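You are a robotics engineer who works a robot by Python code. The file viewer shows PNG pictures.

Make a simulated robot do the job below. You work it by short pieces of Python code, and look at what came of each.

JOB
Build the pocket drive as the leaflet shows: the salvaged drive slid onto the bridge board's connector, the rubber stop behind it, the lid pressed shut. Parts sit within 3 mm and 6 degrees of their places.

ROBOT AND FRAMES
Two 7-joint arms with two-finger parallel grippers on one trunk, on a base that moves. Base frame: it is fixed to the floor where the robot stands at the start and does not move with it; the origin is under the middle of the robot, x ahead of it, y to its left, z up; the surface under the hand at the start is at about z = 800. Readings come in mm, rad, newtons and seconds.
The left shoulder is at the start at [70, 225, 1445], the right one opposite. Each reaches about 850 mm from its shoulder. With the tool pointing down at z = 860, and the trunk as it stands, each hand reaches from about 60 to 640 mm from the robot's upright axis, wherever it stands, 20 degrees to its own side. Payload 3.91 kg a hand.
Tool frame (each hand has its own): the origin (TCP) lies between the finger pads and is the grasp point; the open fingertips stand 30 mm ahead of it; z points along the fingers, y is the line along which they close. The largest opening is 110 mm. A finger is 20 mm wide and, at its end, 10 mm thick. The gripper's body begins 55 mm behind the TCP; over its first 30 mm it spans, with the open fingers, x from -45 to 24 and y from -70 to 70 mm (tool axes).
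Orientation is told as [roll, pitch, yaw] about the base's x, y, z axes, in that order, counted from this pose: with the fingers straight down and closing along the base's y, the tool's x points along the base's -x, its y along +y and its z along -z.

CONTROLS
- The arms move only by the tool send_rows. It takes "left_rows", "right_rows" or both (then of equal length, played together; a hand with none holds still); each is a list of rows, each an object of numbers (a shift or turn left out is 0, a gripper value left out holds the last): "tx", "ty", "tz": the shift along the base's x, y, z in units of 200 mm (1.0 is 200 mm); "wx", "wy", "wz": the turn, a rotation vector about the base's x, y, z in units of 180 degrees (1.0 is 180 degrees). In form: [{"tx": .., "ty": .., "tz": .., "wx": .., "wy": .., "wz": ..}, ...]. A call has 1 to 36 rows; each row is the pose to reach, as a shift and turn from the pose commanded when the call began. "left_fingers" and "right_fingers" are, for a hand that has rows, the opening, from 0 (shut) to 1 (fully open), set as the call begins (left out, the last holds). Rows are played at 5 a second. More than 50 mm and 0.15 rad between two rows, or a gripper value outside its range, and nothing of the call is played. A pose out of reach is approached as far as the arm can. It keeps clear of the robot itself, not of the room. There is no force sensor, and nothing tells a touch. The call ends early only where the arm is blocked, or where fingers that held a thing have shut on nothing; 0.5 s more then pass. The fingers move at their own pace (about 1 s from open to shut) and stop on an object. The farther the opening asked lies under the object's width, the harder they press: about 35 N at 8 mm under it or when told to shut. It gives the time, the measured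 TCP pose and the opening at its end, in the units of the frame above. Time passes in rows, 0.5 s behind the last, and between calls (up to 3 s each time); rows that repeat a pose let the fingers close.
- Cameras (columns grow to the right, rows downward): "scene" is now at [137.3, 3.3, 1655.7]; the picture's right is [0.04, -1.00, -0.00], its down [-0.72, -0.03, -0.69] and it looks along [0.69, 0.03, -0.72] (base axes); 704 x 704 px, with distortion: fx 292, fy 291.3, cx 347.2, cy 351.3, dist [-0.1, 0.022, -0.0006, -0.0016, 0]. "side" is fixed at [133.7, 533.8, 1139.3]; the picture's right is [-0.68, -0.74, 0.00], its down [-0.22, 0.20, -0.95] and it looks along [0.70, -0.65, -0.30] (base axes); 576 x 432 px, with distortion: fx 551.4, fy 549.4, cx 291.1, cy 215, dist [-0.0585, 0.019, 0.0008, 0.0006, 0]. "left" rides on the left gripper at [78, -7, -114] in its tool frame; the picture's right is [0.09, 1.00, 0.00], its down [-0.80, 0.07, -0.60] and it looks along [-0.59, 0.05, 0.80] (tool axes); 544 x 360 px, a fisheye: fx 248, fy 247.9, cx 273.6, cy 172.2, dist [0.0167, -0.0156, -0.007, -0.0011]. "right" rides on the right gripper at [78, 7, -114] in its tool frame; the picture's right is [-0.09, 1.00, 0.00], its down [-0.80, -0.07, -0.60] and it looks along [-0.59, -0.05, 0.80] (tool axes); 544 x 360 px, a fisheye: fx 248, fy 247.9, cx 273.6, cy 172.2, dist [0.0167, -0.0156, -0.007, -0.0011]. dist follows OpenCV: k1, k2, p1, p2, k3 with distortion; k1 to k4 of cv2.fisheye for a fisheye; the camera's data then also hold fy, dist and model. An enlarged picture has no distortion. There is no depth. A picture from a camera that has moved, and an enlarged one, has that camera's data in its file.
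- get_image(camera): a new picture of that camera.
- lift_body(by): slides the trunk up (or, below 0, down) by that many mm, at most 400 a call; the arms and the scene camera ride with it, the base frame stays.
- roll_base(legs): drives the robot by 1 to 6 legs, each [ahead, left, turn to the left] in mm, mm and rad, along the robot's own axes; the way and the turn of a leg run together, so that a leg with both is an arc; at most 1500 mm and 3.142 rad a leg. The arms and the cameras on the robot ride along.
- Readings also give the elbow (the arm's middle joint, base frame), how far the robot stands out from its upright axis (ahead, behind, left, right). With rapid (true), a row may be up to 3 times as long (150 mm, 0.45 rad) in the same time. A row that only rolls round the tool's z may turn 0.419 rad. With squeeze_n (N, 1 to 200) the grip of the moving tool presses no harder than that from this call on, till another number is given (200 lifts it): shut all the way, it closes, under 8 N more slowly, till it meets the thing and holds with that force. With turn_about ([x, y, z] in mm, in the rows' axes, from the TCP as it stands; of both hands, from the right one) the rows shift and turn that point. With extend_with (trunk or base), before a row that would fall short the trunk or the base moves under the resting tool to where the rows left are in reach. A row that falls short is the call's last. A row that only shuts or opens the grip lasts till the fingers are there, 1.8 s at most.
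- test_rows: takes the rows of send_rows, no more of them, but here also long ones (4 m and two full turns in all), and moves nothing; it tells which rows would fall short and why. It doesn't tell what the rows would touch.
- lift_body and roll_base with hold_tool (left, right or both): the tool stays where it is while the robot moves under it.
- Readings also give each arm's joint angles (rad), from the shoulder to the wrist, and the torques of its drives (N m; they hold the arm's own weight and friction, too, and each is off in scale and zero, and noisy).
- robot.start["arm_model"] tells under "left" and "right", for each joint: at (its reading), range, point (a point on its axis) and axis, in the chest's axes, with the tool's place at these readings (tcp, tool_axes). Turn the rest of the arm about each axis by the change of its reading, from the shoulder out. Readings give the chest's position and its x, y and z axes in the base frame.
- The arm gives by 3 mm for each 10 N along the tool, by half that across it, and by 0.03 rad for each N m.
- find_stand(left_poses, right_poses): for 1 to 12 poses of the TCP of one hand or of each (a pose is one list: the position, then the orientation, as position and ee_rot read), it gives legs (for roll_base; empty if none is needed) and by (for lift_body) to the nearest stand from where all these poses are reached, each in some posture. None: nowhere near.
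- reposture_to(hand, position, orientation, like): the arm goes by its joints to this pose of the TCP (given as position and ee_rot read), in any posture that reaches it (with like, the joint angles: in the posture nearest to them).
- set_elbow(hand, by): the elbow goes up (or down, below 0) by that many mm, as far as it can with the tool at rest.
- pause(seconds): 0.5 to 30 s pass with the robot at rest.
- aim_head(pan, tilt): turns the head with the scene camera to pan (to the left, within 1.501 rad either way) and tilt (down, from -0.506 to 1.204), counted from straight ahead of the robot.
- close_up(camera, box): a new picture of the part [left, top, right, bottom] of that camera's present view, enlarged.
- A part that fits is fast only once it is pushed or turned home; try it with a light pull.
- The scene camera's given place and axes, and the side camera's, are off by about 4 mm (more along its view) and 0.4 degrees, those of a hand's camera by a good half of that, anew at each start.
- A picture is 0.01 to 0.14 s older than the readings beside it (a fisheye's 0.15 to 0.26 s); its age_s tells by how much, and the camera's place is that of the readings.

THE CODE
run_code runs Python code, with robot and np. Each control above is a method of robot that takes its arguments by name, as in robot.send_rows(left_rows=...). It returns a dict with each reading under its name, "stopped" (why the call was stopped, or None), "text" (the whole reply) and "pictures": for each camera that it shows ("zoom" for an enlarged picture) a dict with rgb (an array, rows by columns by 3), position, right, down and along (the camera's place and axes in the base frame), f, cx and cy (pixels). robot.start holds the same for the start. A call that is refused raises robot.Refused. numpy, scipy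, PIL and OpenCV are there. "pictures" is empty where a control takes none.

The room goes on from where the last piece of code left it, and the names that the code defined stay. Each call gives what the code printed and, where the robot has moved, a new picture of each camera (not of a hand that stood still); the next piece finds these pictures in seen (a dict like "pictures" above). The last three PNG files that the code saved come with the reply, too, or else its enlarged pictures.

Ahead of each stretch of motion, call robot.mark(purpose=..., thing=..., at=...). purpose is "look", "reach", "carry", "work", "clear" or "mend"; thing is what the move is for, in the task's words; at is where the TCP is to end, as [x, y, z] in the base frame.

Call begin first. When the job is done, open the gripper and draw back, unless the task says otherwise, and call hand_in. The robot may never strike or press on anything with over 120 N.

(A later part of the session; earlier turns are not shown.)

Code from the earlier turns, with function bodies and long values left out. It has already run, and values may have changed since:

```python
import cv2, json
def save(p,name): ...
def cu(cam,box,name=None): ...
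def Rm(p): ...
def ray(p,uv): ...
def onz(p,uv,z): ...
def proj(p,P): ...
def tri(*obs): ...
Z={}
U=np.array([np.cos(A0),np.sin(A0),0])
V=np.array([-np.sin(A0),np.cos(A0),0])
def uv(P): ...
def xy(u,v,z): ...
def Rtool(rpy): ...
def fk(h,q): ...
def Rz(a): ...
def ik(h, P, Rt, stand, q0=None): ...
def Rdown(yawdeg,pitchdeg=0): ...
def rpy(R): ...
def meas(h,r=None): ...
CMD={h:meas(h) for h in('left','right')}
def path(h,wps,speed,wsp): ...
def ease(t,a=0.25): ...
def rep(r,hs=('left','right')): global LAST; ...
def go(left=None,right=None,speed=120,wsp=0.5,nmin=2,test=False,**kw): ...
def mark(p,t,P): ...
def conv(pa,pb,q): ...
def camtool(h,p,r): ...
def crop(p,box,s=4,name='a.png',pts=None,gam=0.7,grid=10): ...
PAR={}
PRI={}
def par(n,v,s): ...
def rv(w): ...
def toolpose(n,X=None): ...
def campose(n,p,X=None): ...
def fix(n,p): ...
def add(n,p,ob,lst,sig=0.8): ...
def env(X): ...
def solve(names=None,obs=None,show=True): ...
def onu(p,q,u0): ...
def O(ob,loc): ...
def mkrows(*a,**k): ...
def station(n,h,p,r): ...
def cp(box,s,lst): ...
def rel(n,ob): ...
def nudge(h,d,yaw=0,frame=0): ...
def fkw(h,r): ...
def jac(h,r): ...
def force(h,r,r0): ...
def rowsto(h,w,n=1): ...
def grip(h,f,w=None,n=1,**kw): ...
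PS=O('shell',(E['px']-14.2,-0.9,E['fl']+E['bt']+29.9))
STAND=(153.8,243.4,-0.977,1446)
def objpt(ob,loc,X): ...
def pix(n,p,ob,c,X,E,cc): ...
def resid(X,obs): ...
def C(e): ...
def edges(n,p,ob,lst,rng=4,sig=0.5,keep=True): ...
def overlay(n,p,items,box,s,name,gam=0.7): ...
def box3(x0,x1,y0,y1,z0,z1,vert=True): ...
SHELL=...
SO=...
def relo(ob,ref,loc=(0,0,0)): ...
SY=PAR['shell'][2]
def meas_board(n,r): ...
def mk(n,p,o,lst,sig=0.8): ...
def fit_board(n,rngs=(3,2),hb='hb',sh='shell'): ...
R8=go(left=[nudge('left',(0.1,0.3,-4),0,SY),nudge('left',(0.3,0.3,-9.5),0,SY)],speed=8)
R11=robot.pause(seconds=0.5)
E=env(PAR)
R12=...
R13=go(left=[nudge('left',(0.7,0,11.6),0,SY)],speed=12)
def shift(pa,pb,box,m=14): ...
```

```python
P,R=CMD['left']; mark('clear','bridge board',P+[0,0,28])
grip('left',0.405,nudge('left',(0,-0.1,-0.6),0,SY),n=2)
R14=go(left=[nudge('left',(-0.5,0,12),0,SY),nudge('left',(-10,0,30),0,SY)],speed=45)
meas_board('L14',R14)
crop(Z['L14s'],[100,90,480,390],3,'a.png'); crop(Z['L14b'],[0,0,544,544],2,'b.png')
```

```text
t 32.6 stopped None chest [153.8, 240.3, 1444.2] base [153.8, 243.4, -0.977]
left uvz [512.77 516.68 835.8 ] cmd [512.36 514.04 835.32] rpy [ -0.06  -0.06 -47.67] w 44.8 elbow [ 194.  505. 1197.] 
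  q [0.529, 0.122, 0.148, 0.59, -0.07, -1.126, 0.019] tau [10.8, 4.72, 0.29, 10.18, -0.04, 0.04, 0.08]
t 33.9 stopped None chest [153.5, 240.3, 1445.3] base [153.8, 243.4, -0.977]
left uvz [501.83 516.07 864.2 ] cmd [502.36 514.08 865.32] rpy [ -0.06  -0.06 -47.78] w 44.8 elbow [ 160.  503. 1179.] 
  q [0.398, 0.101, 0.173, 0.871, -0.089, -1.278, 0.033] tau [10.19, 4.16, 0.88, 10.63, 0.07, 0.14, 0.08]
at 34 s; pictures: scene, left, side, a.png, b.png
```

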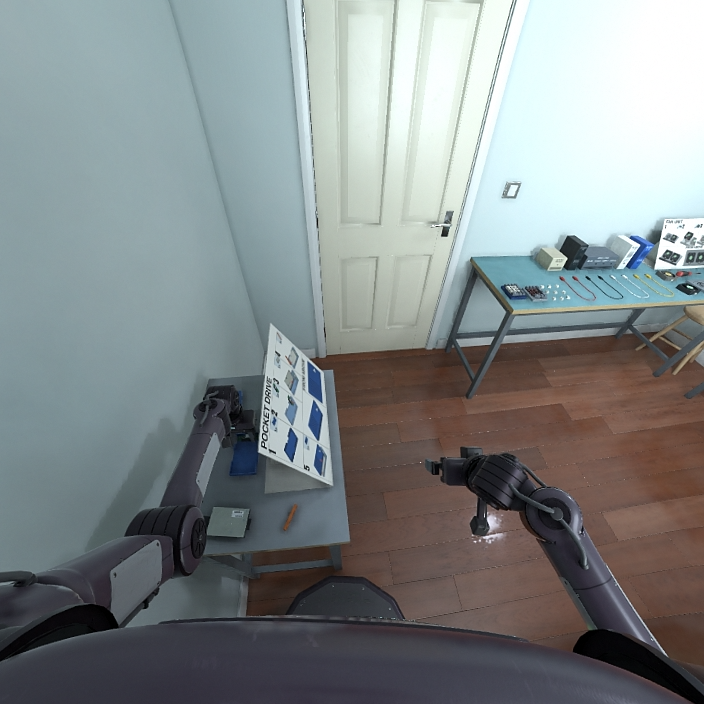

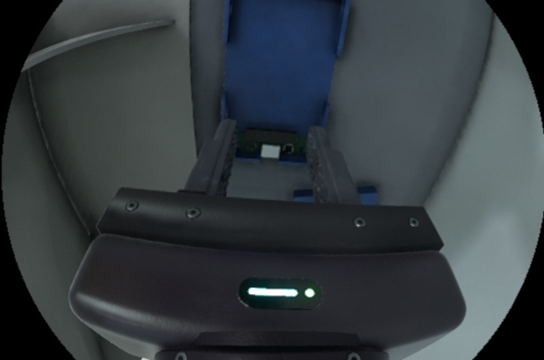

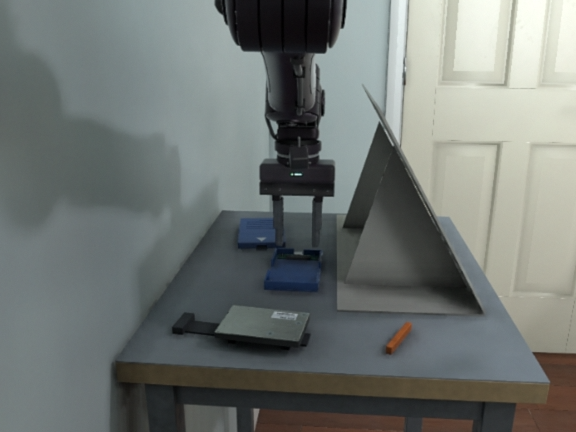

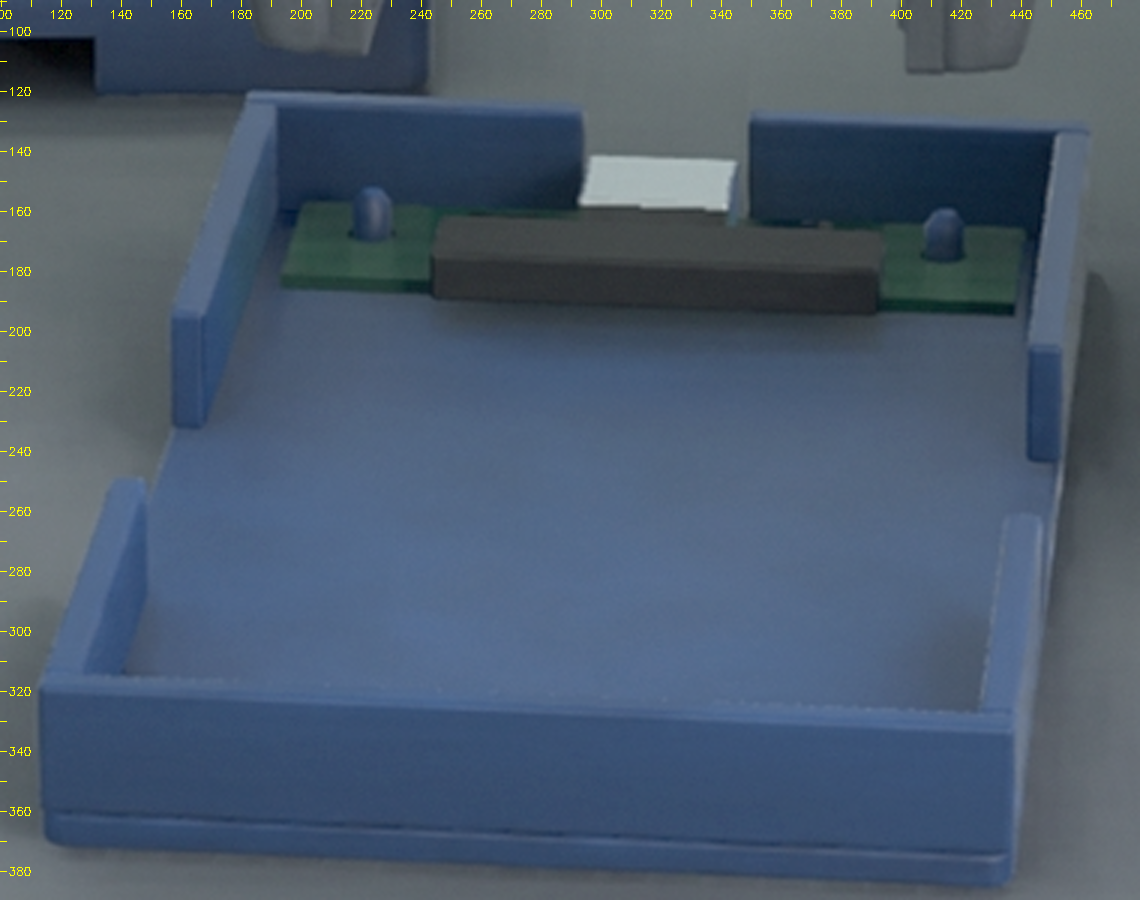

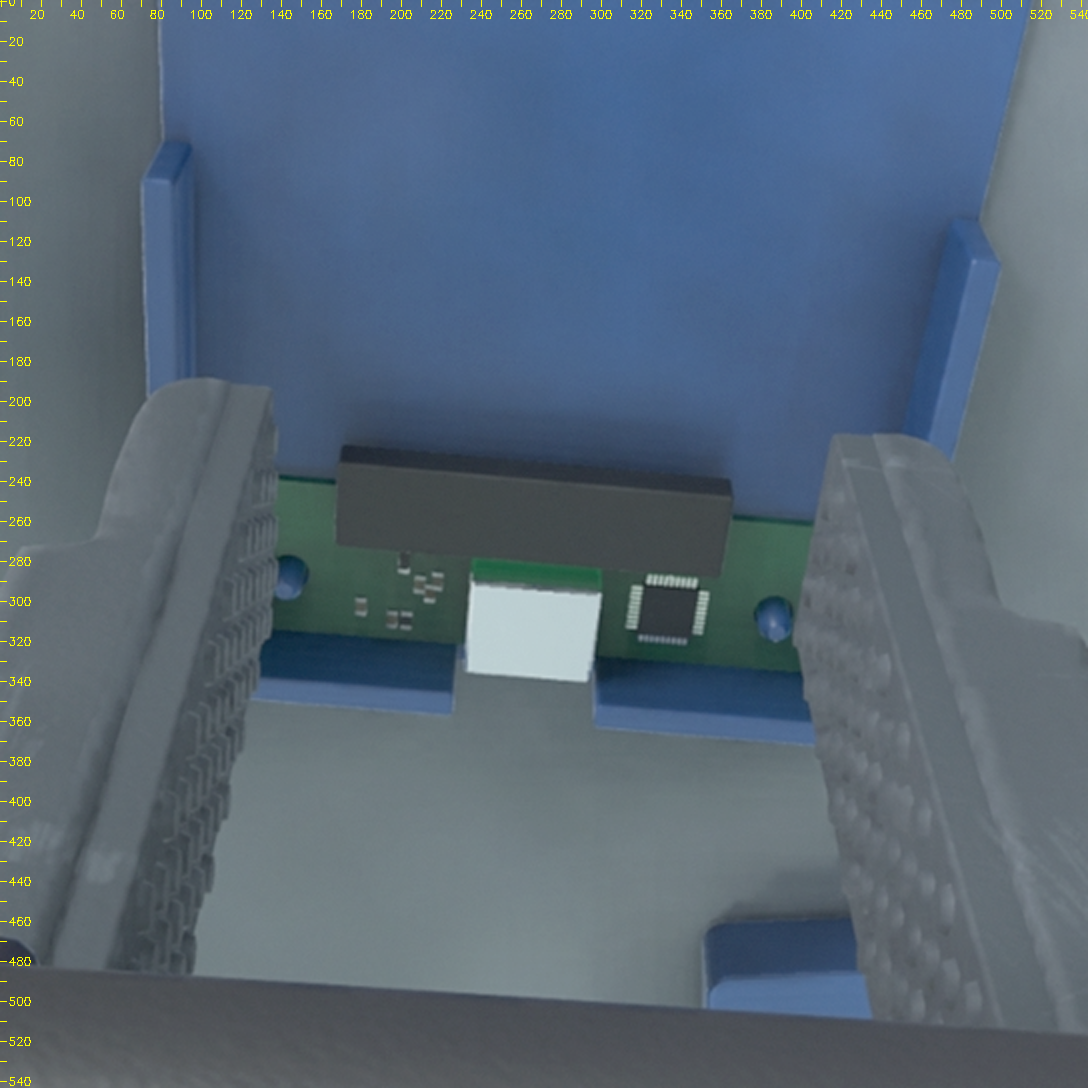

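```python
for n in ('L1','L3','L4','L6','L14'): PRI['st_'+n][1][:3]=np.maximum(PRI['st_'+n][1][:3],[2,2,2.5])
par('shell2',PAR['shell'],5); par('bx',121,2); par('by',0,1); par('tr',4.3,2)
add('L14',Z['L14b'],'shell2',cp([0,0],2,[('n2,-Wh,H',(142,179)),('n2,t-Wh,H',(174,182)),('n2,t-Wh,fl',(192,142)),('n2,Wh,H',(1000,263)),('n2,Wh-t,H',(970,260)),('n2,Wh-t,fl',(951,216)),('L,-g,H',(453,714)),('L,g,H',(594,726)),
('bx+c1,by+c0-cw,fl+bt+ch',(338,461)),('bx+c1,by+c0+cw,fl+bt+ch',(733,496)),('bx+c2,by+c0-cw,fl+bt+ch',(336,544)),('bx+c2,by+c0+cw,fl+bt+ch',(722,577)),('bx+c1,by+c0-cw,fl+bt',(341,444)),('bx+c1,by+c0+cw,fl+bt',(729,479)),
('bx+u1,by-uw,fl+bt+uh',(471,580)),('bx+u1,by+uw,fl+bt+uh',(602,591)),('bx+u2,by-uw,fl+bt+uh',(465,671)),('bx+u2,by+uw,fl+bt+uh',(591,682))]),0.7)
add('side',Z['L14s'],'shell2',cp([100,90],3,[('0,Wh,H',(39,688)),('0,-Wh,H',(1016,731)),('L,Wh,H',(246,90)),('L,-Wh,H',(1090,123)),('n2,Wh,H',(172,315)),('n2,-Wh,H',(1061,348)),('n2,Wh,fl',(173,427)),('L-t,g,H',(584,113)),('L-t,-g,H',(749,120)),
('bx+u2,by+uw,fl+bt+uh',(590,155)),('bx+u1,by+uw,fl+bt+uh',(580,205)),('bx+b1,by+bw,fl',(281,289)),('bx+b1,by-bw,fl',(1015,316)),('bx+c1,by+c0+cw,fl+bt',(433,298)),('bx+c1,by+c0-cw,fl+bt',(878,315))]),0.8)
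solve(['st_L14','shell2','bx','by'],show=False)
edges('L14',Z['L14c'],'shell2',SO+[('tr,-Wh,fl','tr,Wh,fl',(.15,.85))],rng=3)
solve(show=['c_left','zt','shell2','drive','bx','by','tr','L','Wh','H','t','fl','n1','n2','px','b1','c1','dl','dw','dh'])
PD=O('drive',(2,0,-PAR['dh'][0]+1.2+30)); RD=Rdown(PAR['drive'][3]); print(uv(PD))
P,R=CMD['left']
wp=[(P+[0,0,12]-60*U+8*V,Rdown(-32)),(PD+[0,0,36]+25*U,Rdown(28)),(PD+[0,0,20],RD)]
go(left=wp+[(PD,RD)],test=True)
q=np.array(R14['left_joint angles'])
for P,R in wp+[(PD,RD)]:
    q,e,pts=ik('left',P,R,STAND,q); print(q,round(e,1),uv(pts[3]).round(),'cam',uv(P+R@[105,-7,-125]).round())
```

```text
rms 0.7317669672895996
 big L1 L1 fw,-30.8,tip [6.35 0.48]
 big L1 L1 -fw,30.8,tip [-5.97 -1.27]
 big side L3 fw,-25.35,tip [-2.42 -1.62]
 big L4 board b2,-bw,0 | b2,bw,0 [-3.76  0.22]
 big L3 board b2,-bw,0 | b2,bw,0 [ 0.17 -3.75]
rms 0.7295681501741633
 big L1 L1 fw,-30.8,tip [6.1  0.68]
 big L1 L1 -fw,30.8,tip [-5.59 -1.24]
 big side L3 fw,-25.35,tip [-2.43 -1.61]
 big L4 board b2,-bw,0 | b2,bw,0 [-3.75  0.23]
 big L3 board b2,-bw,0 | b2,bw,0 [ 0.18 -3.74]
c_left [ 0.58  1.03  3.22 -1.05  0.65 -0.55] +-[0.28 0.31 0.4  1.37 1.5  1.36]; zt [802.46] +-[0.7]; shell2 [654.66  48.99 -48.5 ] +-[0.69 0.64 0.11]; drive [584.63 157.44 820.7   35.02] +-[0.6  0.58 0.68 0.12]; bx [121.01] +-[0.3]; by [0.06] +-[0.07]; tr [4.93] +-[0.1]; L [131.35] +-[0.33]; Wh [38.1] +-[0.09]; H [13.32] +-[0.15]; t [2.83] +-[0.05]; fl [2.73] +-[0.16]; n1 [41.84] +-[0.13]; n2 [77.71] +-[0.19]; px [120.71] +-[0.47]; b1 [-10.71] +-[0.11]; c1 [-15.23] +-[0.07]; dl [49.2] +-[0.14]; dw [34.28] +-[0.1]; dh [8.06] +-[0.24]
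[276.33 540.84 843.84]
every row is in reach
[ 0.15  0.03  0.22  1.23  0.04 -1.39  0.16] 0.0 [  93.  493. 1150.] cam [ 343.  487. 1002.]
[-0.23 -0.18  0.29  1.67  0.57 -1.38  0.59] 0.0 [ -28.  450. 1150.] cam [ 282.  437. 1005.]
[-0.26 -0.26  0.35  1.68  0.57 -1.3   0.63] 0.0 [ -40.  429. 1156.] cam [270. 436. 989.]
[-0.23 -0.28  0.4   1.61  0.53 -1.24  0.63] 0.0 [ -32.  422. 1156.] cam [270. 436. 969.]
at 34 s; pictures: scene, side
```

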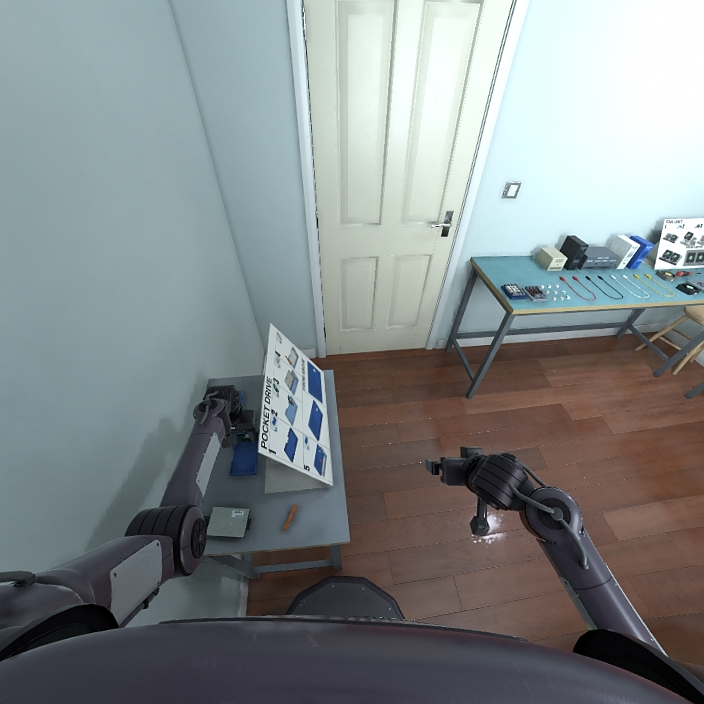

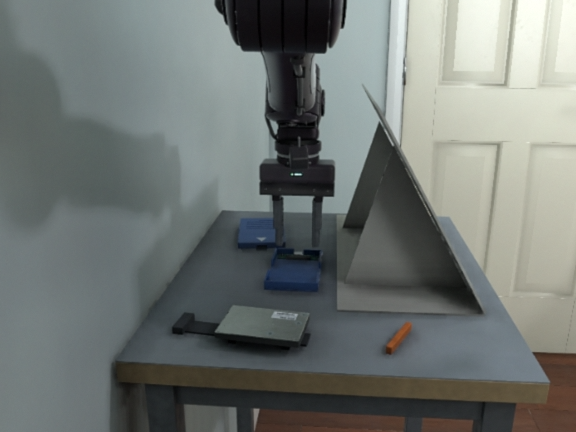

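```python
mark('reach','salvaged drive',PD)
wp[-1]=(PD+[0,0,15]+1*U,RD)
R15=go(left=wp,speed=100,wsp=0.52,left_fingers=0.75)
R15=robot.pause(seconds=0.5)
Z['l15']=cu('left',[165,15,385,215]); Z['s15']=cu('side',[205,280,318,365])
station('L15','left',Z['l15'],R15); PRI['st_L15'][1][:]=[3,3,1.2,1.5,1.5,6]
DRIVE=box3('-dl','dl','-dw','dw','-dh',0)
overlay('L15',Z['l15'],[('drive',DRIVE)],[0,0,544,544],2,'a.png'); crop(Z['s15'],[0,0,576,432],2,'b.png')
```

```text
t 38.3 stopped None chest [152.4, 241.6, 1443.7] base [153.8, 243.4, -0.977]
left uvz [277.6  541.07 858.2 ] cmd [277.33 540.84 858.84] rpy [-0.06 -0.23 35.41] w 82.9 elbow [ -57.  456. 1160.] 
  q [-0.318, -0.162, 0.335, 1.677, 0.173, -1.318, 1.061] tau [2.86, 1.94, 0.3, 10.77, -0.16, 0.02, 0.09]
at 39 s; pictures: scene, left, side, a.png, b.png
```

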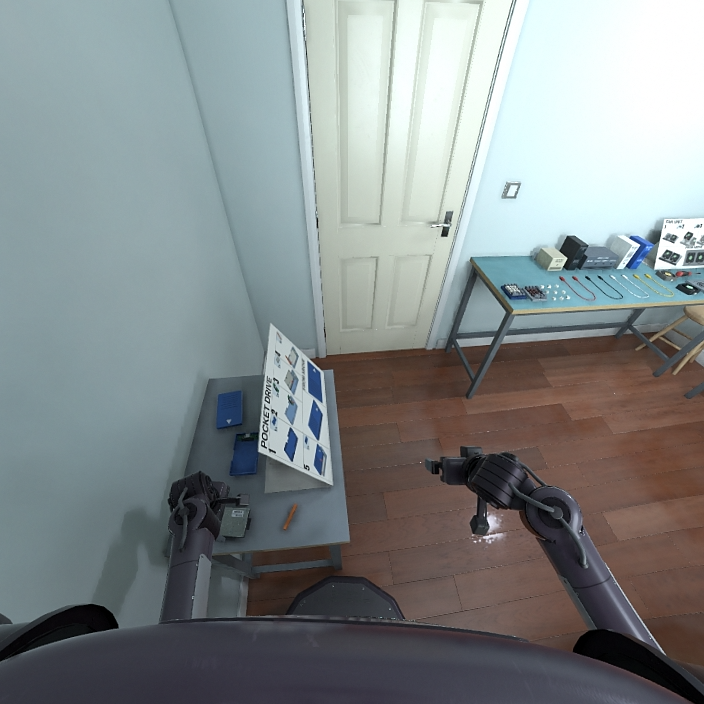

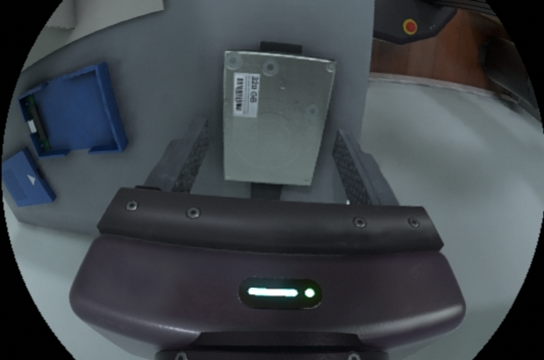

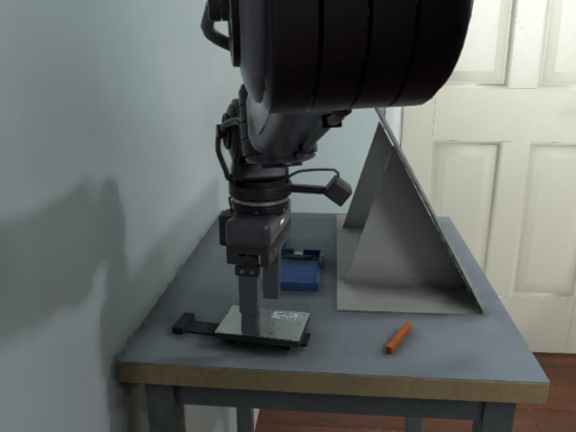

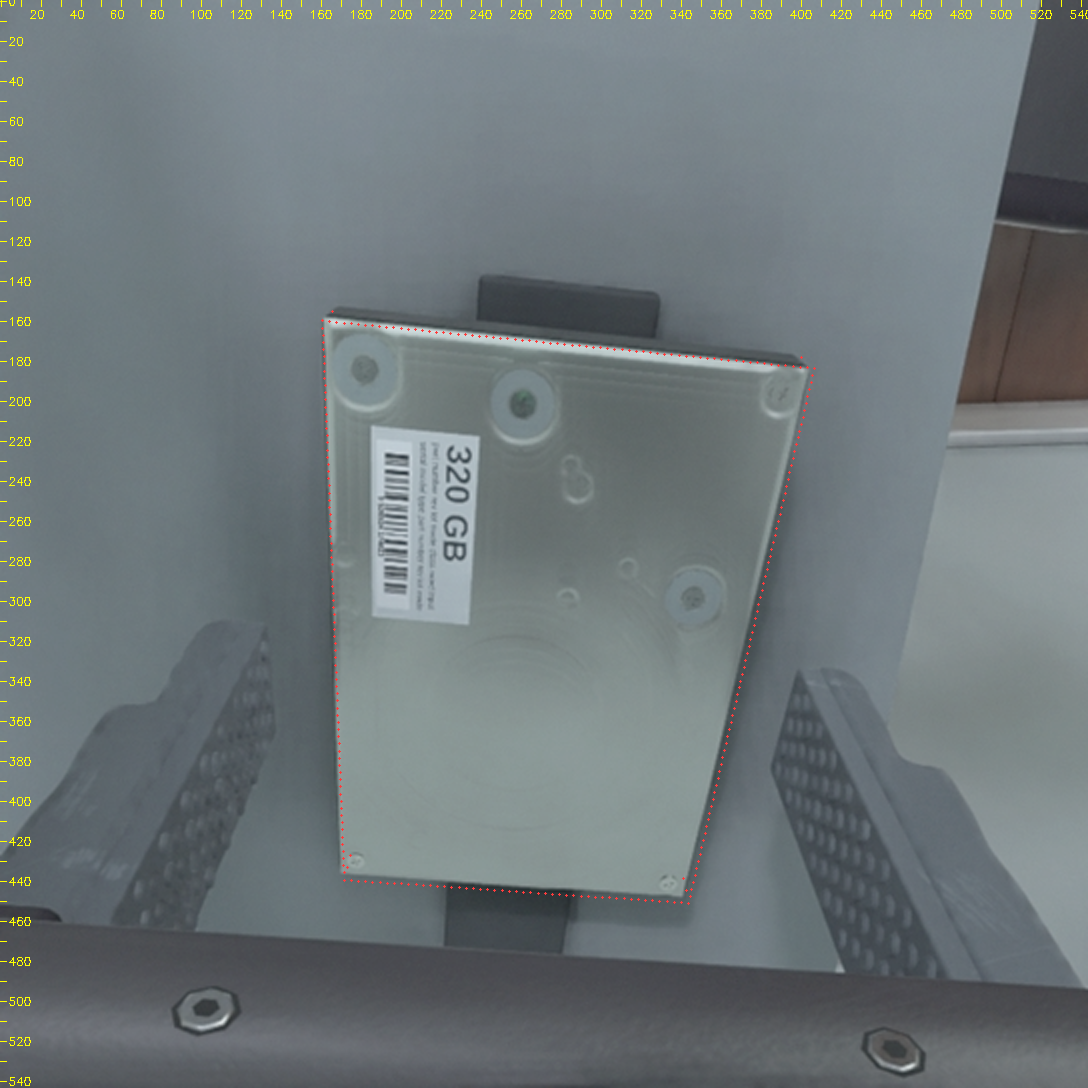

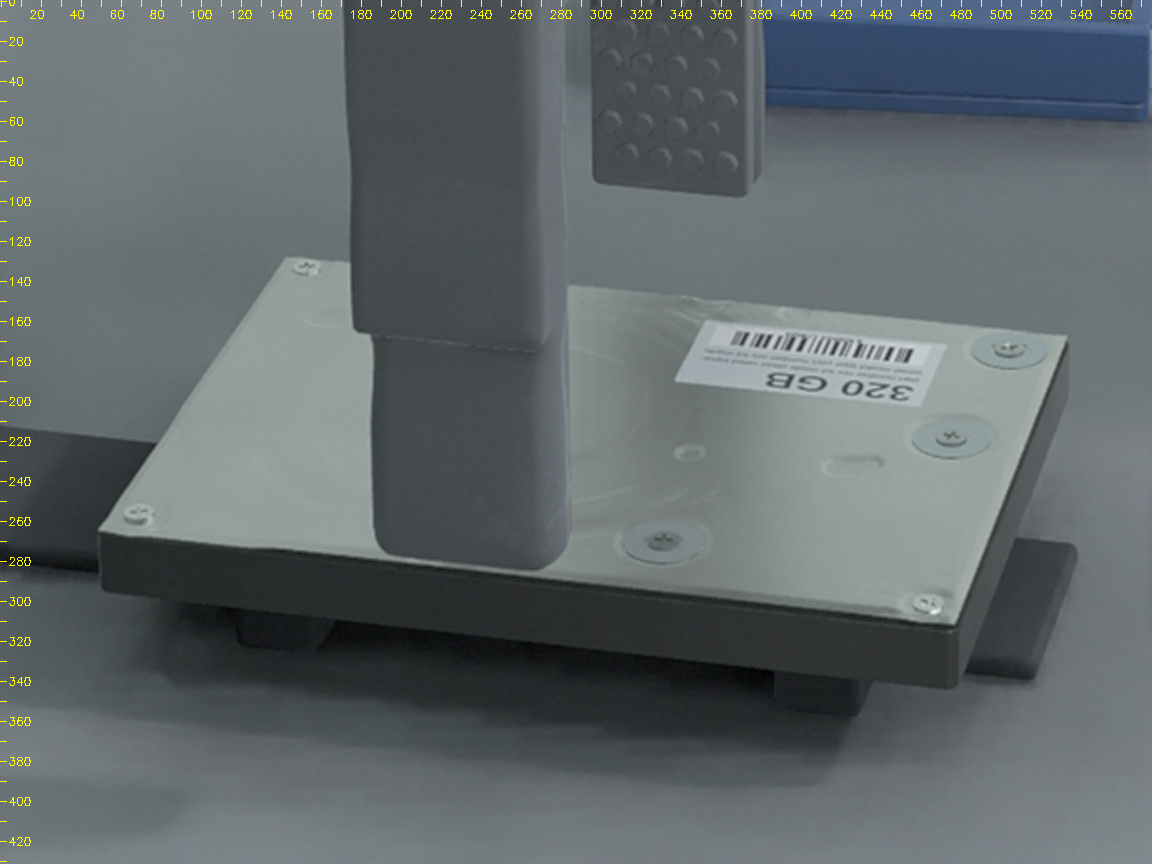

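```python
add('L15',Z['l15'],'drive',cp([0,0],2,[('-dl,-dw,0',(324,317)),('-dl,dw,0',(807,367)),('dl,dw,0',(683,896)),('dl,-dw,0',(340,872)),('*pB,0',(366,371)),('*pC,0',(522,404)),('*pE,0',(693,597)),('*pA,0',(355,861)),('*pF,0',(669,883))]),0.7)
add('side',Z['s15'],'L15',cp([0,0],2,[('-fw,-41.45,tip',(593,182)),('fw,-41.45,tip',(746,198))]),1)
solve(['st_L15'],show=False)
DT=box3('-dl','dl','-dw','dw',0,0,False)
edges('L15',Z['l15'],'drive',DT,rng=2,sig=.3)
solve(show=['c_left','zt','drive','dl','dw','dh','st_L15'])
rel('L15','drive')
```

```text
rms 0.7324153424642132
 big L1 L1 fw,-30.8,tip [6.1  0.68]
 big L1 L1 -fw,30.8,tip [-5.59 -1.24]
 big side L3 fw,-25.35,tip [-2.43 -1.61]
 big L4 board b2,-bw,0 | b2,bw,0 [-3.75  0.23]
 big L3 board b2,-bw,0 | b2,bw,0 [ 0.18 -3.74]
rms 0.7299309271759081
 big L1 L1 fw,-30.8,tip [6.2  0.74]
 big L1 L1 -fw,-30.8,tip [4.8  3.08]
 big L1 L1 -fw,30.8,tip [-5.83 -0.79]
 big side L3 fw,-25.35,tip [-2.5  -1.58]
 big L4 board b2,-bw,0 | b2,bw,0 [-3.76  0.23]
 big L3 board b2,-bw,0 | b2,bw,0 [ 0.18 -3.75]
c_left [ 0.53  1.07  3.15 -0.64  0.99 -0.19] +-[0.27 0.3  0.39 1.31 1.46 1.33]; zt [802.24] +-[0.67]; drive [584.67 157.48 820.5   35.03] +-[0.59 0.57 0.65 0.11]; dl [49.13] +-[0.12]; dw [34.27] +-[0.08]; dh [8.09] +-[0.23]; st_L15 [-0.18  0.56  1.58 -0.    0.58  7.47] +-[0.58 0.57 0.54 1.41 1.46 1.8 ]
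tip in drive [ 1.84 -0.62 10.27] rpy [ 0.01 -0.07  0.23]
at 39 s; pictures: none, as the robot has not moved
```

```python
R16=go(left=[nudge('left',(0,0.5,-16.3),-0.2,35.03)],speed=25)
R17=grip('left',0.0,n=2,squeeze_n=35)
force('left',R17,R15)
Z['l17']=cu('left',[165,15,385,215],'a.png'); Z['s17']=cu('side',[205,280,318,365]); crop(Z['s17'],[0,0,576,432],2,'b.png')
```

```text
t 40.0 stopped None chest [152.5, 241.6, 1443.7] base [153.8, 243.4, -0.977]
left uvz [276.74 541.31 842.6 ] cmd [276.83 540.9  842.54] rpy [ 0.   -0.06 35.35] w 82.9 elbow [ -54.  456. 1155.] 
  q [-0.298, -0.166, 0.349, 1.614, 0.164, -1.272, 1.058] tau [2.93, 1.16, -0.21, 10.99, 0.06, 0.14, 0.09]
t 41.4 stopped None chest [152.3, 241.9, 1443.7] base [153.8, 243.4, -0.977]
left uvz [276.96 541.25 842.8 ] cmd [276.83 540.9  842.54] rpy [ 0.23 -0.17 35.41] w 69.3 elbow [ -50.  457. 1154.] 
  q [-0.297, -0.161, 0.344, 1.613, 0.169, -1.276, 1.058] tau [2.82, 1.27, -0.47, 10.82, -0.01, 0.08, 0.11]
force on left (u,v,z) N [-0.4  0.8  0.5] dtau [ 0.52 -0.91 -0.55 -0.26  0.06  0.01  0.02]
at 41 s; pictures: scene, left, side, a.png, b.png
```

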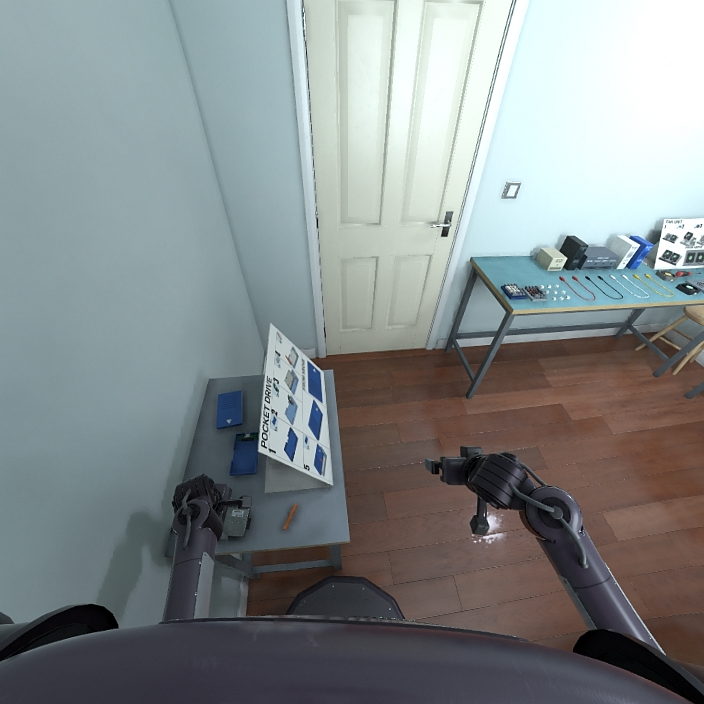

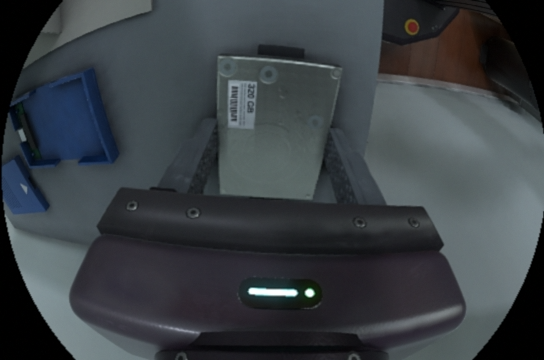

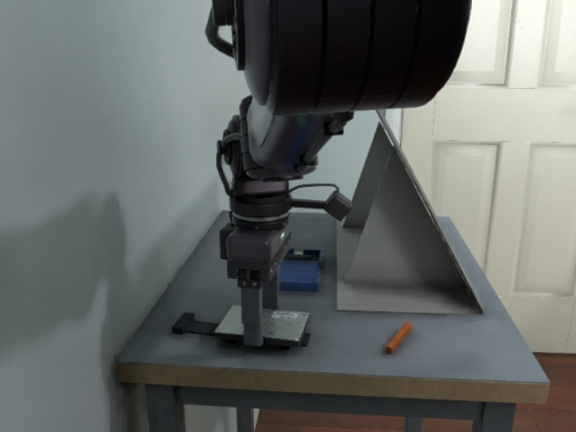

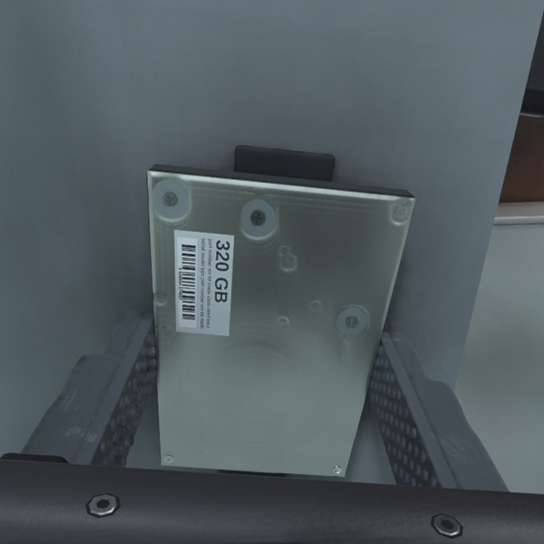

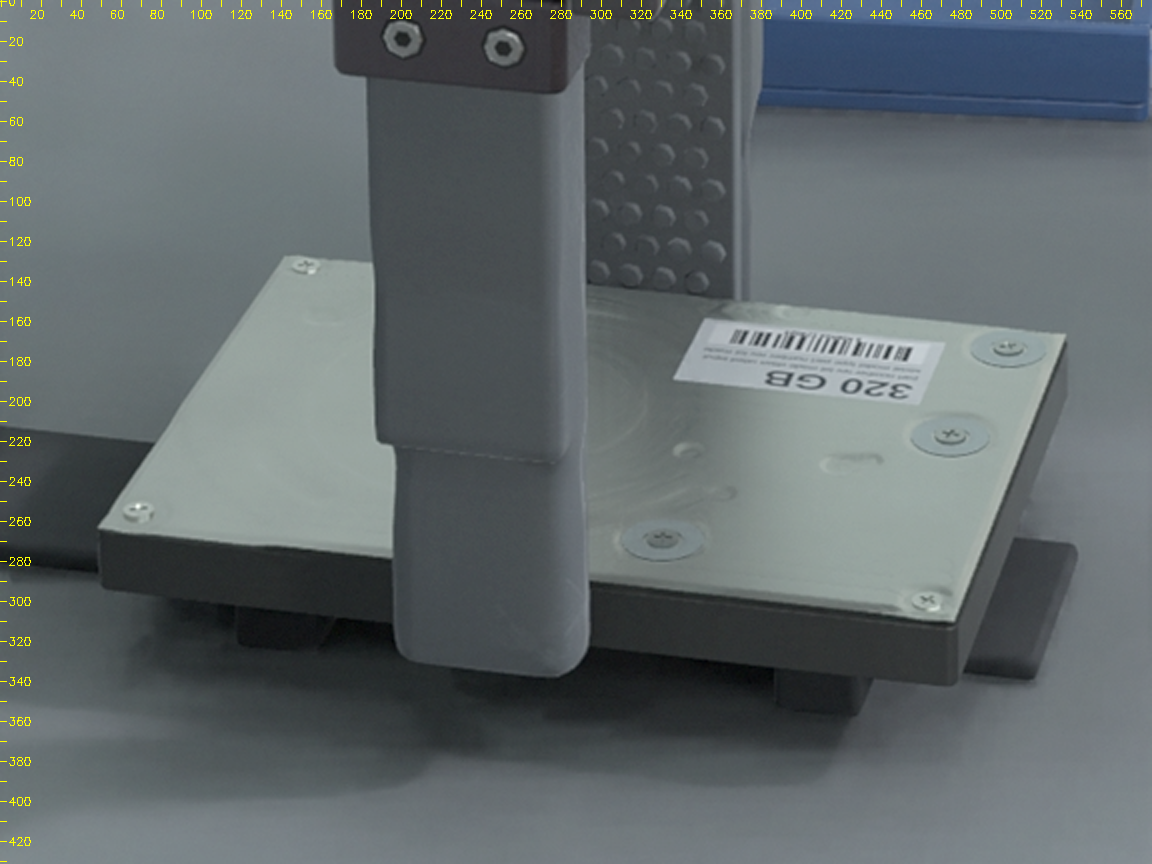

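```python
def balls(h,P,R,pts,w):
    s=-7 if h=='left' else 7; B=[]
    for z in np.arange(-55,22,9):
        for sg in(-1,1): B.append((P+R@[0,sg*(w/2+6),z],10,'finger'))
    for z in(-75,-95):
        for y in np.linspace(-46,46,5): B.append((P+R@[0,y,z],27,'body'))
    for y in(-15,15): B.append((P+R@[-28,y,-90],20,'back'))
    B+=[(P+R@[0,0,-135],39,'neck'),(P+R@[0,0,-190],57,'j6'),(P+R@[86,s,-125],22,'cam'),(P+R@[60,s,-140],16,'camcable'),(pts[4],62,'j5')]
    for k in np.linspace(0,1,8): B.append((pts[4]+k*(pts[3]-pts[4]),52+8*k,'fore'))
    return B
LEAF=np.array([xy(u,v,z) for u in np.arange(342,770,10) for v,z in zip(np.linspace(262,412,32),np.linspace(802,1063,32))]+[xy(432,v,z) for v,z in zip(np.linspace(447,385,22),np.linspace(805,1005,22))])
def gap(A,B): return min((round(float(np.linalg.norm(a[0]-b[0])-a[1]-b[1])),a[2],b[2]) for a in A for b in B)
def gleaf(A): return min((round(float(np.linalg.norm(LEAF-a[0],axis=1).min()-a[1])),a[2]) for a in A)
SY=PAR['shell2'][2]; RS=Rdown(SY)
PDS=O('shell2',(57.3,0,2.73+1.3+30))
for cz in (1380,1350):
    stand=STAND[:3]+(cz,)
    ql,e,pl=ik('left',PDS,RS,stand,R14['left_joint angles']); BL=balls('left',PDS,RS,pl,69); print(cz,'left',ql,uv(pl[3]).round(),gleaf(BL))
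    for nm,tip,az,tilt,roll,w in [('grip',(8,0,13),0,65,0,80),('press',(2.4,-8,21),35,55,0,0),('press',(2.4,-8,21),45,55,0,0),('press',(2.4,-8,21),45,65,0,0),('press',(2.4,-8,21),55,65,0,0),('press',(2.4,-8,21),35,65,0,0),('press',(2.4,-8,21),30,55,90,0)]:
        R=Rdown(SY+az,-tilt)@Rz(np.radians(roll)); P=O('shell2',tip)-R@[0,0,30]
        q,e,pr=ik('right',P,R,stand,[0.2,-0.2,-0.8,1.0,0.3,0,0.6]); BR=balls('right',P,R,pr,w)
        print(' ',nm,az,tilt,roll,q,'err',round(e,1),gap(BL,BR),gleaf(BR),'low',min((round(b[0][2]-b[1]),b[2]) for b in BR if b[2]!='finger'))
```

```text
1380 left [ 0.2   0.06  0.21  1.25 -0.11 -1.45  0.03] [ 106.  500. 1088.] (33, 'finger')
  grip 0 65 0 [ 0.58 -0.37 -2.07  0.72  0.58 -0.94  1.42] err 87.6 (41, 'finger', 'finger') (34, 'finger') low (781, 'cam')
  press 35 55 0 [ 0.3  -0.37 -1.2   0.66  0.3  -0.24  0.34] err 0.0 (32, 'cam', 'back') (44, 'body') low (820, 'cam')
  press 45 55 0 [ 0.34 -0.3  -1.15  0.73  0.09 -0.21  0.28] err 0.0 (35, 'cam', 'back') (16, 'j6') low (820, 'cam')
  press 45 65 0 [ 0.32 -0.31 -1.17  0.62  0.16  0.06  0.28] err 0.0 (42, 'finger', 'finger') (30, 'j6') low (789, 'cam')
  press 55 65 0 [ 0.41 -0.26 -1.21  0.61 -0.02  0.12  0.31] err 0.0 (40, 'finger', 'finger') (-1, 'j6') low (789, 'cam')
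  press 35 65 0 [ 0.41 -0.37 -1.65  0.51  0.49 -0.14  0.81] err 2.8 (45, 'finger', 'finger') (53, 'body') low (789, 'cam')
  press 30 55 90 [ 0.5  -0.37 -1.71  0.61  0.36 -0.45  2.53] err 0.9 (6, 'cam', 'body') (57, 'j6') low (819, 'body')
1350 left [ 0.18  0.05  0.22  1.35 -0.11 -1.54  0.02] [ 102.  497. 1057.] (33, 'finger')
  grip 0 65 0 [ 0.62 -0.37 -2.06  0.78  0.59 -1.    1.39] err 76.3 (24, 'fore', 'j6') (34, 'finger') low (781, 'cam')
  press 35 55 0 [ 0.25 -0.32 -1.15  0.86  0.3  -0.34  0.24] err 0.0 (24, 'fore', 'j6') (44, 'body') low (820, 'cam')
  press 45 55 0 [ 0.32 -0.23 -1.15  0.91  0.08 -0.33  0.27] err 0.0 (35, 'cam', 'back') (16, 'j6') low (820, 'cam')
  press 45 65 0 [ 0.29 -0.23 -1.17  0.84  0.15 -0.07  0.27] err 0.0 (42, 'finger', 'finger') (30, 'j6') low (789, 'cam')
  press 55 65 0 [ 0.39 -0.18 -1.19  0.83 -0.05 -0.01  0.31] err 0.0 (40, 'finger', 'finger') (-1, 'j6') low (789, 'cam')
  press 35 65 0 [ 0.22 -0.32 -1.15  0.77  0.36 -0.07  0.24] err 0.0 (45, 'finger', 'finger') (53, 'body') low (789, 'cam')
  press 30 55 90 [ 0.23 -0.37 -1.16  0.8   0.41 -0.34  1.81] err 0.0 (6, 'cam', 'body') (57, 'j6') low (819, 'body')
at 41 s; pictures: none, as the robot has not moved
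```

```python
for cz in (1385,1370):
    stand=STAND[:3]+(cz,)
    ql,e,pl=ik('left',PDS,RS,stand,R14['left_joint angles']); BL=balls('left',PDS,RS,pl,69); print(cz,'left',ql,uv(pl[3]).round())
    for az,tilt,y in [(35,50,-10),(38,50,-10),(38,46,-10),(35,52,-14),(40,52,-10)]:
        R=Rdown(SY+az,-tilt); P=O('shell2',(2.4,y,13.3))-R@[10,0,30]
        q,e,pr=ik('right',P,R,stand,[0.2,-0.2,-0.8,1.0,0.3,0,0.6]); BR=balls('right',P,R,pr,0)
        print(' ',az,tilt,q,'err',round(e,1),gap(BL,BR),gleaf(BR),'low',min((round(b[0][2]-b[1]),b[2]) for b in BR if b[2]!='finger'),uv(P),uv(pr[3]).round())
P,R=CMD['left']
wpD=[(P+[0,0,25],R),(P+[0,0,70]+35*U,Rdown(15)),(PDS+[0,0,90]+2*U-3*V,RS)]
go(left=wpD,test=True)
T,fp,fr=path('left',wpD,100,.5); q=np.array(R17['left_joint angles'])
for s in np.linspace(0,1,9):
    P,R=fp(s),fr(s).as_matrix(); q,e,pts=ik('left',P,R,STAND,q); print(uv(P).round(),q,gleaf(balls('left',P,R,pts,69)))
```

```text
1385 left [ 0.2   0.06  0.2   1.23 -0.11 -1.44  0.03] [ 107.  500. 1093.]
  35 50 [ 0.45 -0.37 -1.44  0.62  0.22 -0.39  0.68] err 0.1 (17, 'cam', 'back') (31, 'j6') low (835, 'cam') [392.03 498.48 842.49] [ 101.  153. 1139.]
  38 50 [ 0.38 -0.37 -1.24  0.64  0.18 -0.34  0.43] err 0.0 (18, 'cam', 'back') (23, 'j6') low (835, 'cam') [392.54 497.78 842.49] [  87.  154. 1132.]
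  38 46 [ 0.46 -0.37 -1.34  0.64  0.11 -0.43  0.59] err 0.0 (10, 'cam', 'back') (17, 'j6') low (847, 'cam') [394.07 498.94 843.58] [ 104.  152. 1140.]
  35 52 [ 0.36 -0.37 -1.27  0.64  0.26 -0.31  0.46] err 0.0 (24, 'cam', 'back') (33, 'j6') low (829, 'cam') [391.21 493.95 841.89] [  82.  155. 1130.]
  40 52 [ 0.33 -0.37 -1.13  0.65  0.16 -0.27  0.28] err 0.0 (23, 'cam', 'back') (22, 'j6') low (829, 'cam') [392.18 496.73 841.89] [  76.  155. 1127.]
1370 left [ 0.19  0.05  0.21  1.28 -0.11 -1.48  0.03] [ 105.  499. 1078.]
  35 50 [ 0.33 -0.37 -1.18  0.72  0.25 -0.39  0.34] err 0.0 (16, 'fore', 'j6') (31, 'j6') low (835, 'cam') [392.03 498.48 842.49] [  74.  156. 1112.]
  38 50 [ 0.32 -0.36 -1.12  0.75  0.19 -0.38  0.27] err 0.0 (18, 'cam', 'back') (23, 'j6') low (835, 'cam') [392.54 497.78 842.49] [  72.  152. 1109.]
  38 46 [ 0.35 -0.37 -1.13  0.74  0.15 -0.47  0.31] err 0.0 (10, 'cam', 'back') (17, 'j6') low (847, 'cam') [394.07 498.94 843.58] [  81.  154. 1114.]
  35 52 [ 0.29 -0.36 -1.13  0.74  0.26 -0.34  0.26] err 0.0 (24, 'cam', 'back') (33, 'j6') low (829, 'cam') [391.21 493.95 841.89] [  64.  154. 1107.]
  40 52 [ 0.32 -0.33 -1.13  0.76  0.16 -0.33  0.27] err 0.0 (23, 'cam', 'back') (22, 'j6') low (829, 'cam') [392.18 496.73 841.89] [  73.  145. 1107.]
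every row is in reach
[277. 541. 843.] [-0.31 -0.16  0.34  1.62  0.17 -1.28  1.05] (87, 'cam')
[279. 541. 880.] [-0.35 -0.15  0.31  1.75  0.15 -1.38  1.03] (77, 'cam')
[302. 541. 908.] [-0.3  -0.1   0.3   1.79  0.07 -1.47  0.93] (65, 'cam')
[326. 540. 916.] [-0.24 -0.07  0.3   1.75 -0.02 -1.51  0.82] (60, 'cam')
[350. 537. 920.] [-0.17 -0.05  0.3   1.7  -0.1  -1.53  0.72] (57, 'cam')
[375. 533. 923.] [-0.09 -0.02  0.3   1.63 -0.19 -1.54  0.61] (56, 'cam')
[402. 528. 925.] [ 0.    0.01  0.29  1.54 -0.27 -1.55  0.5 ] (58, 'body')
[432. 522. 926.] [ 0.1   0.04  0.27  1.43 -0.34 -1.54  0.4 ] (50, 'body')
[463. 514. 926.] [ 0.21  0.08  0.24  1.3  -0.41 -1.51  0.29] (42, 'body')
at 41 s; pictures: scene, side
```

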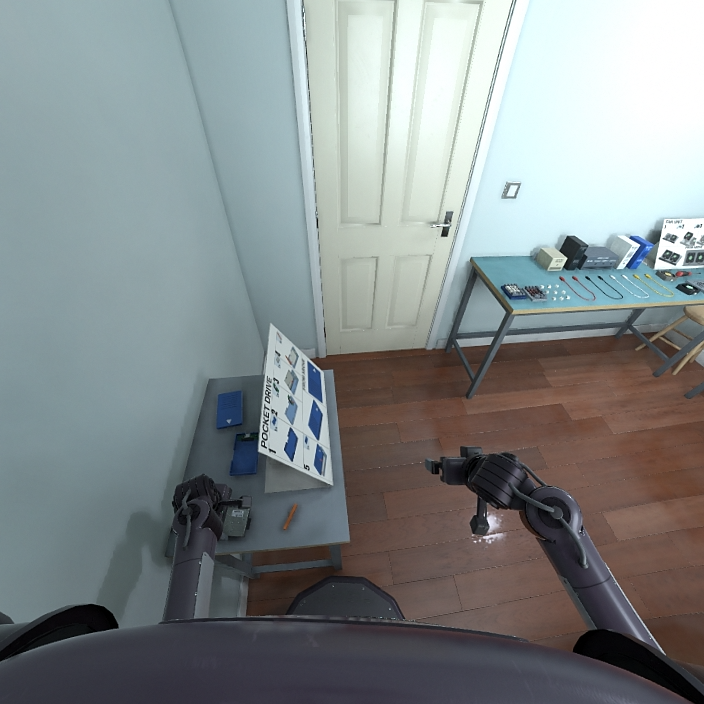

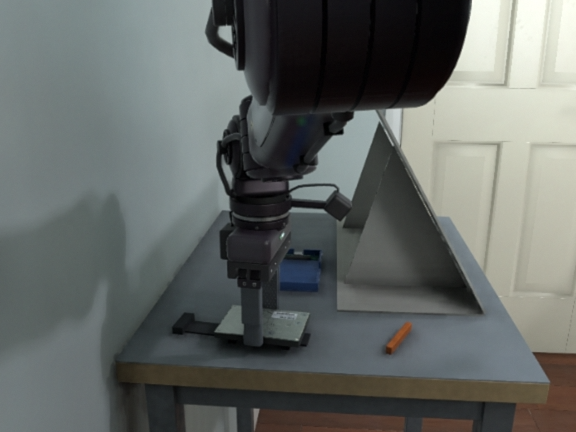

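```python
mark('carry','salvaged drive',PDS)
R18=go(left=wpD,speed=95,wsp=0.52)
R19=robot.lift_body(by=-68)
for h in CMD: CMD[h]=(CMD[h][0]-[0,0,68],CMD[h][1])
rep(R19)
R19=robot.pause(seconds=0.5)
def shots(n,r):
    Z[n+'a']=cu('left',[165,15,385,215]); Z[n+'b']=cu('left',[195,10,365,130]); Z[n+'c']=cu('left',[200,120,350,210]); Z[n+'s']=cu('side',[245,228,341,300])
    station(n,'left',Z[n+'a'],r); PRI['st_'+n]=(PAR['st_L6']*[1,1,0,0,0,1]+[0,0,1.5,0,0,0],np.array([2,2,1.2,1.5,1.5,3])); PAR['st_'+n]=PRI['st_'+n][0].copy()
shots('L19',R19); par('hd',[-1.8,0,-23.3,0,0,0],[1,.5,.7,1,2,1])
overlay('L19',Z['L19a'],[('shell2',SHELL),(('L19','hd'),DRIVE)],[70,100,490,500],2,'a.png'); crop(Z['L19b'],[0,60,544,544],2,'b.png'); overlay('side',Z['L19s'],[(('L19','hd'),DRIVE)],[90,70,490,390],3,'c.png')
```

```text
t 45.1 stopped None chest [152.6, 240.5, 1443.6] base [153.8, 243.4, -0.977]
left uvz [463.23 517.87 925.8 ] cmd [462.73 514.12 926.27] rpy [  0.    -0.06 -47.9 ] w 69.3 elbow [ 105.  501. 1156.] 
  q [0.206, 0.075, 0.253, 1.302, -0.391, -1.511, 0.269] tau [8.13, 4.36, 0.68, 11.96, -0.03, 0.01, 0.11]
t 46.5 stopped None chest [153.0, 240.0, 1377.2] base [153.8, 243.4, -0.977]
left uvz [463.4  517.31 858.4 ] cmd [462.73 514.12 858.27] rpy [ -0.11   0.   -47.9 ] w 69.3 elbow [ 107.  504. 1087.] 
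  q [0.209, 0.079, 0.253, 1.295, -0.412, -1.51, 0.29] tau [8.87, 6.2, 0.42, 11.47, 0.11, 0.11, 0.09]
right uvz [282.12 -14.45 967.8 ] cmd [279.7  -15.12 965.4 ] rpy [ -0.34 -29.85 -56.32] w 110.0 elbow [-152.  -81. 1130.] 
  q [-0.433, 0.487, -0.033, 2.19, -0.567, -1.112, 0.948] tau [4.06, 5.05, 2.42, 10.28, 0.38, 0.35, -0.25]
at 47 s; pictures: scene, right, left, side, a.png, b.png, c.png
```

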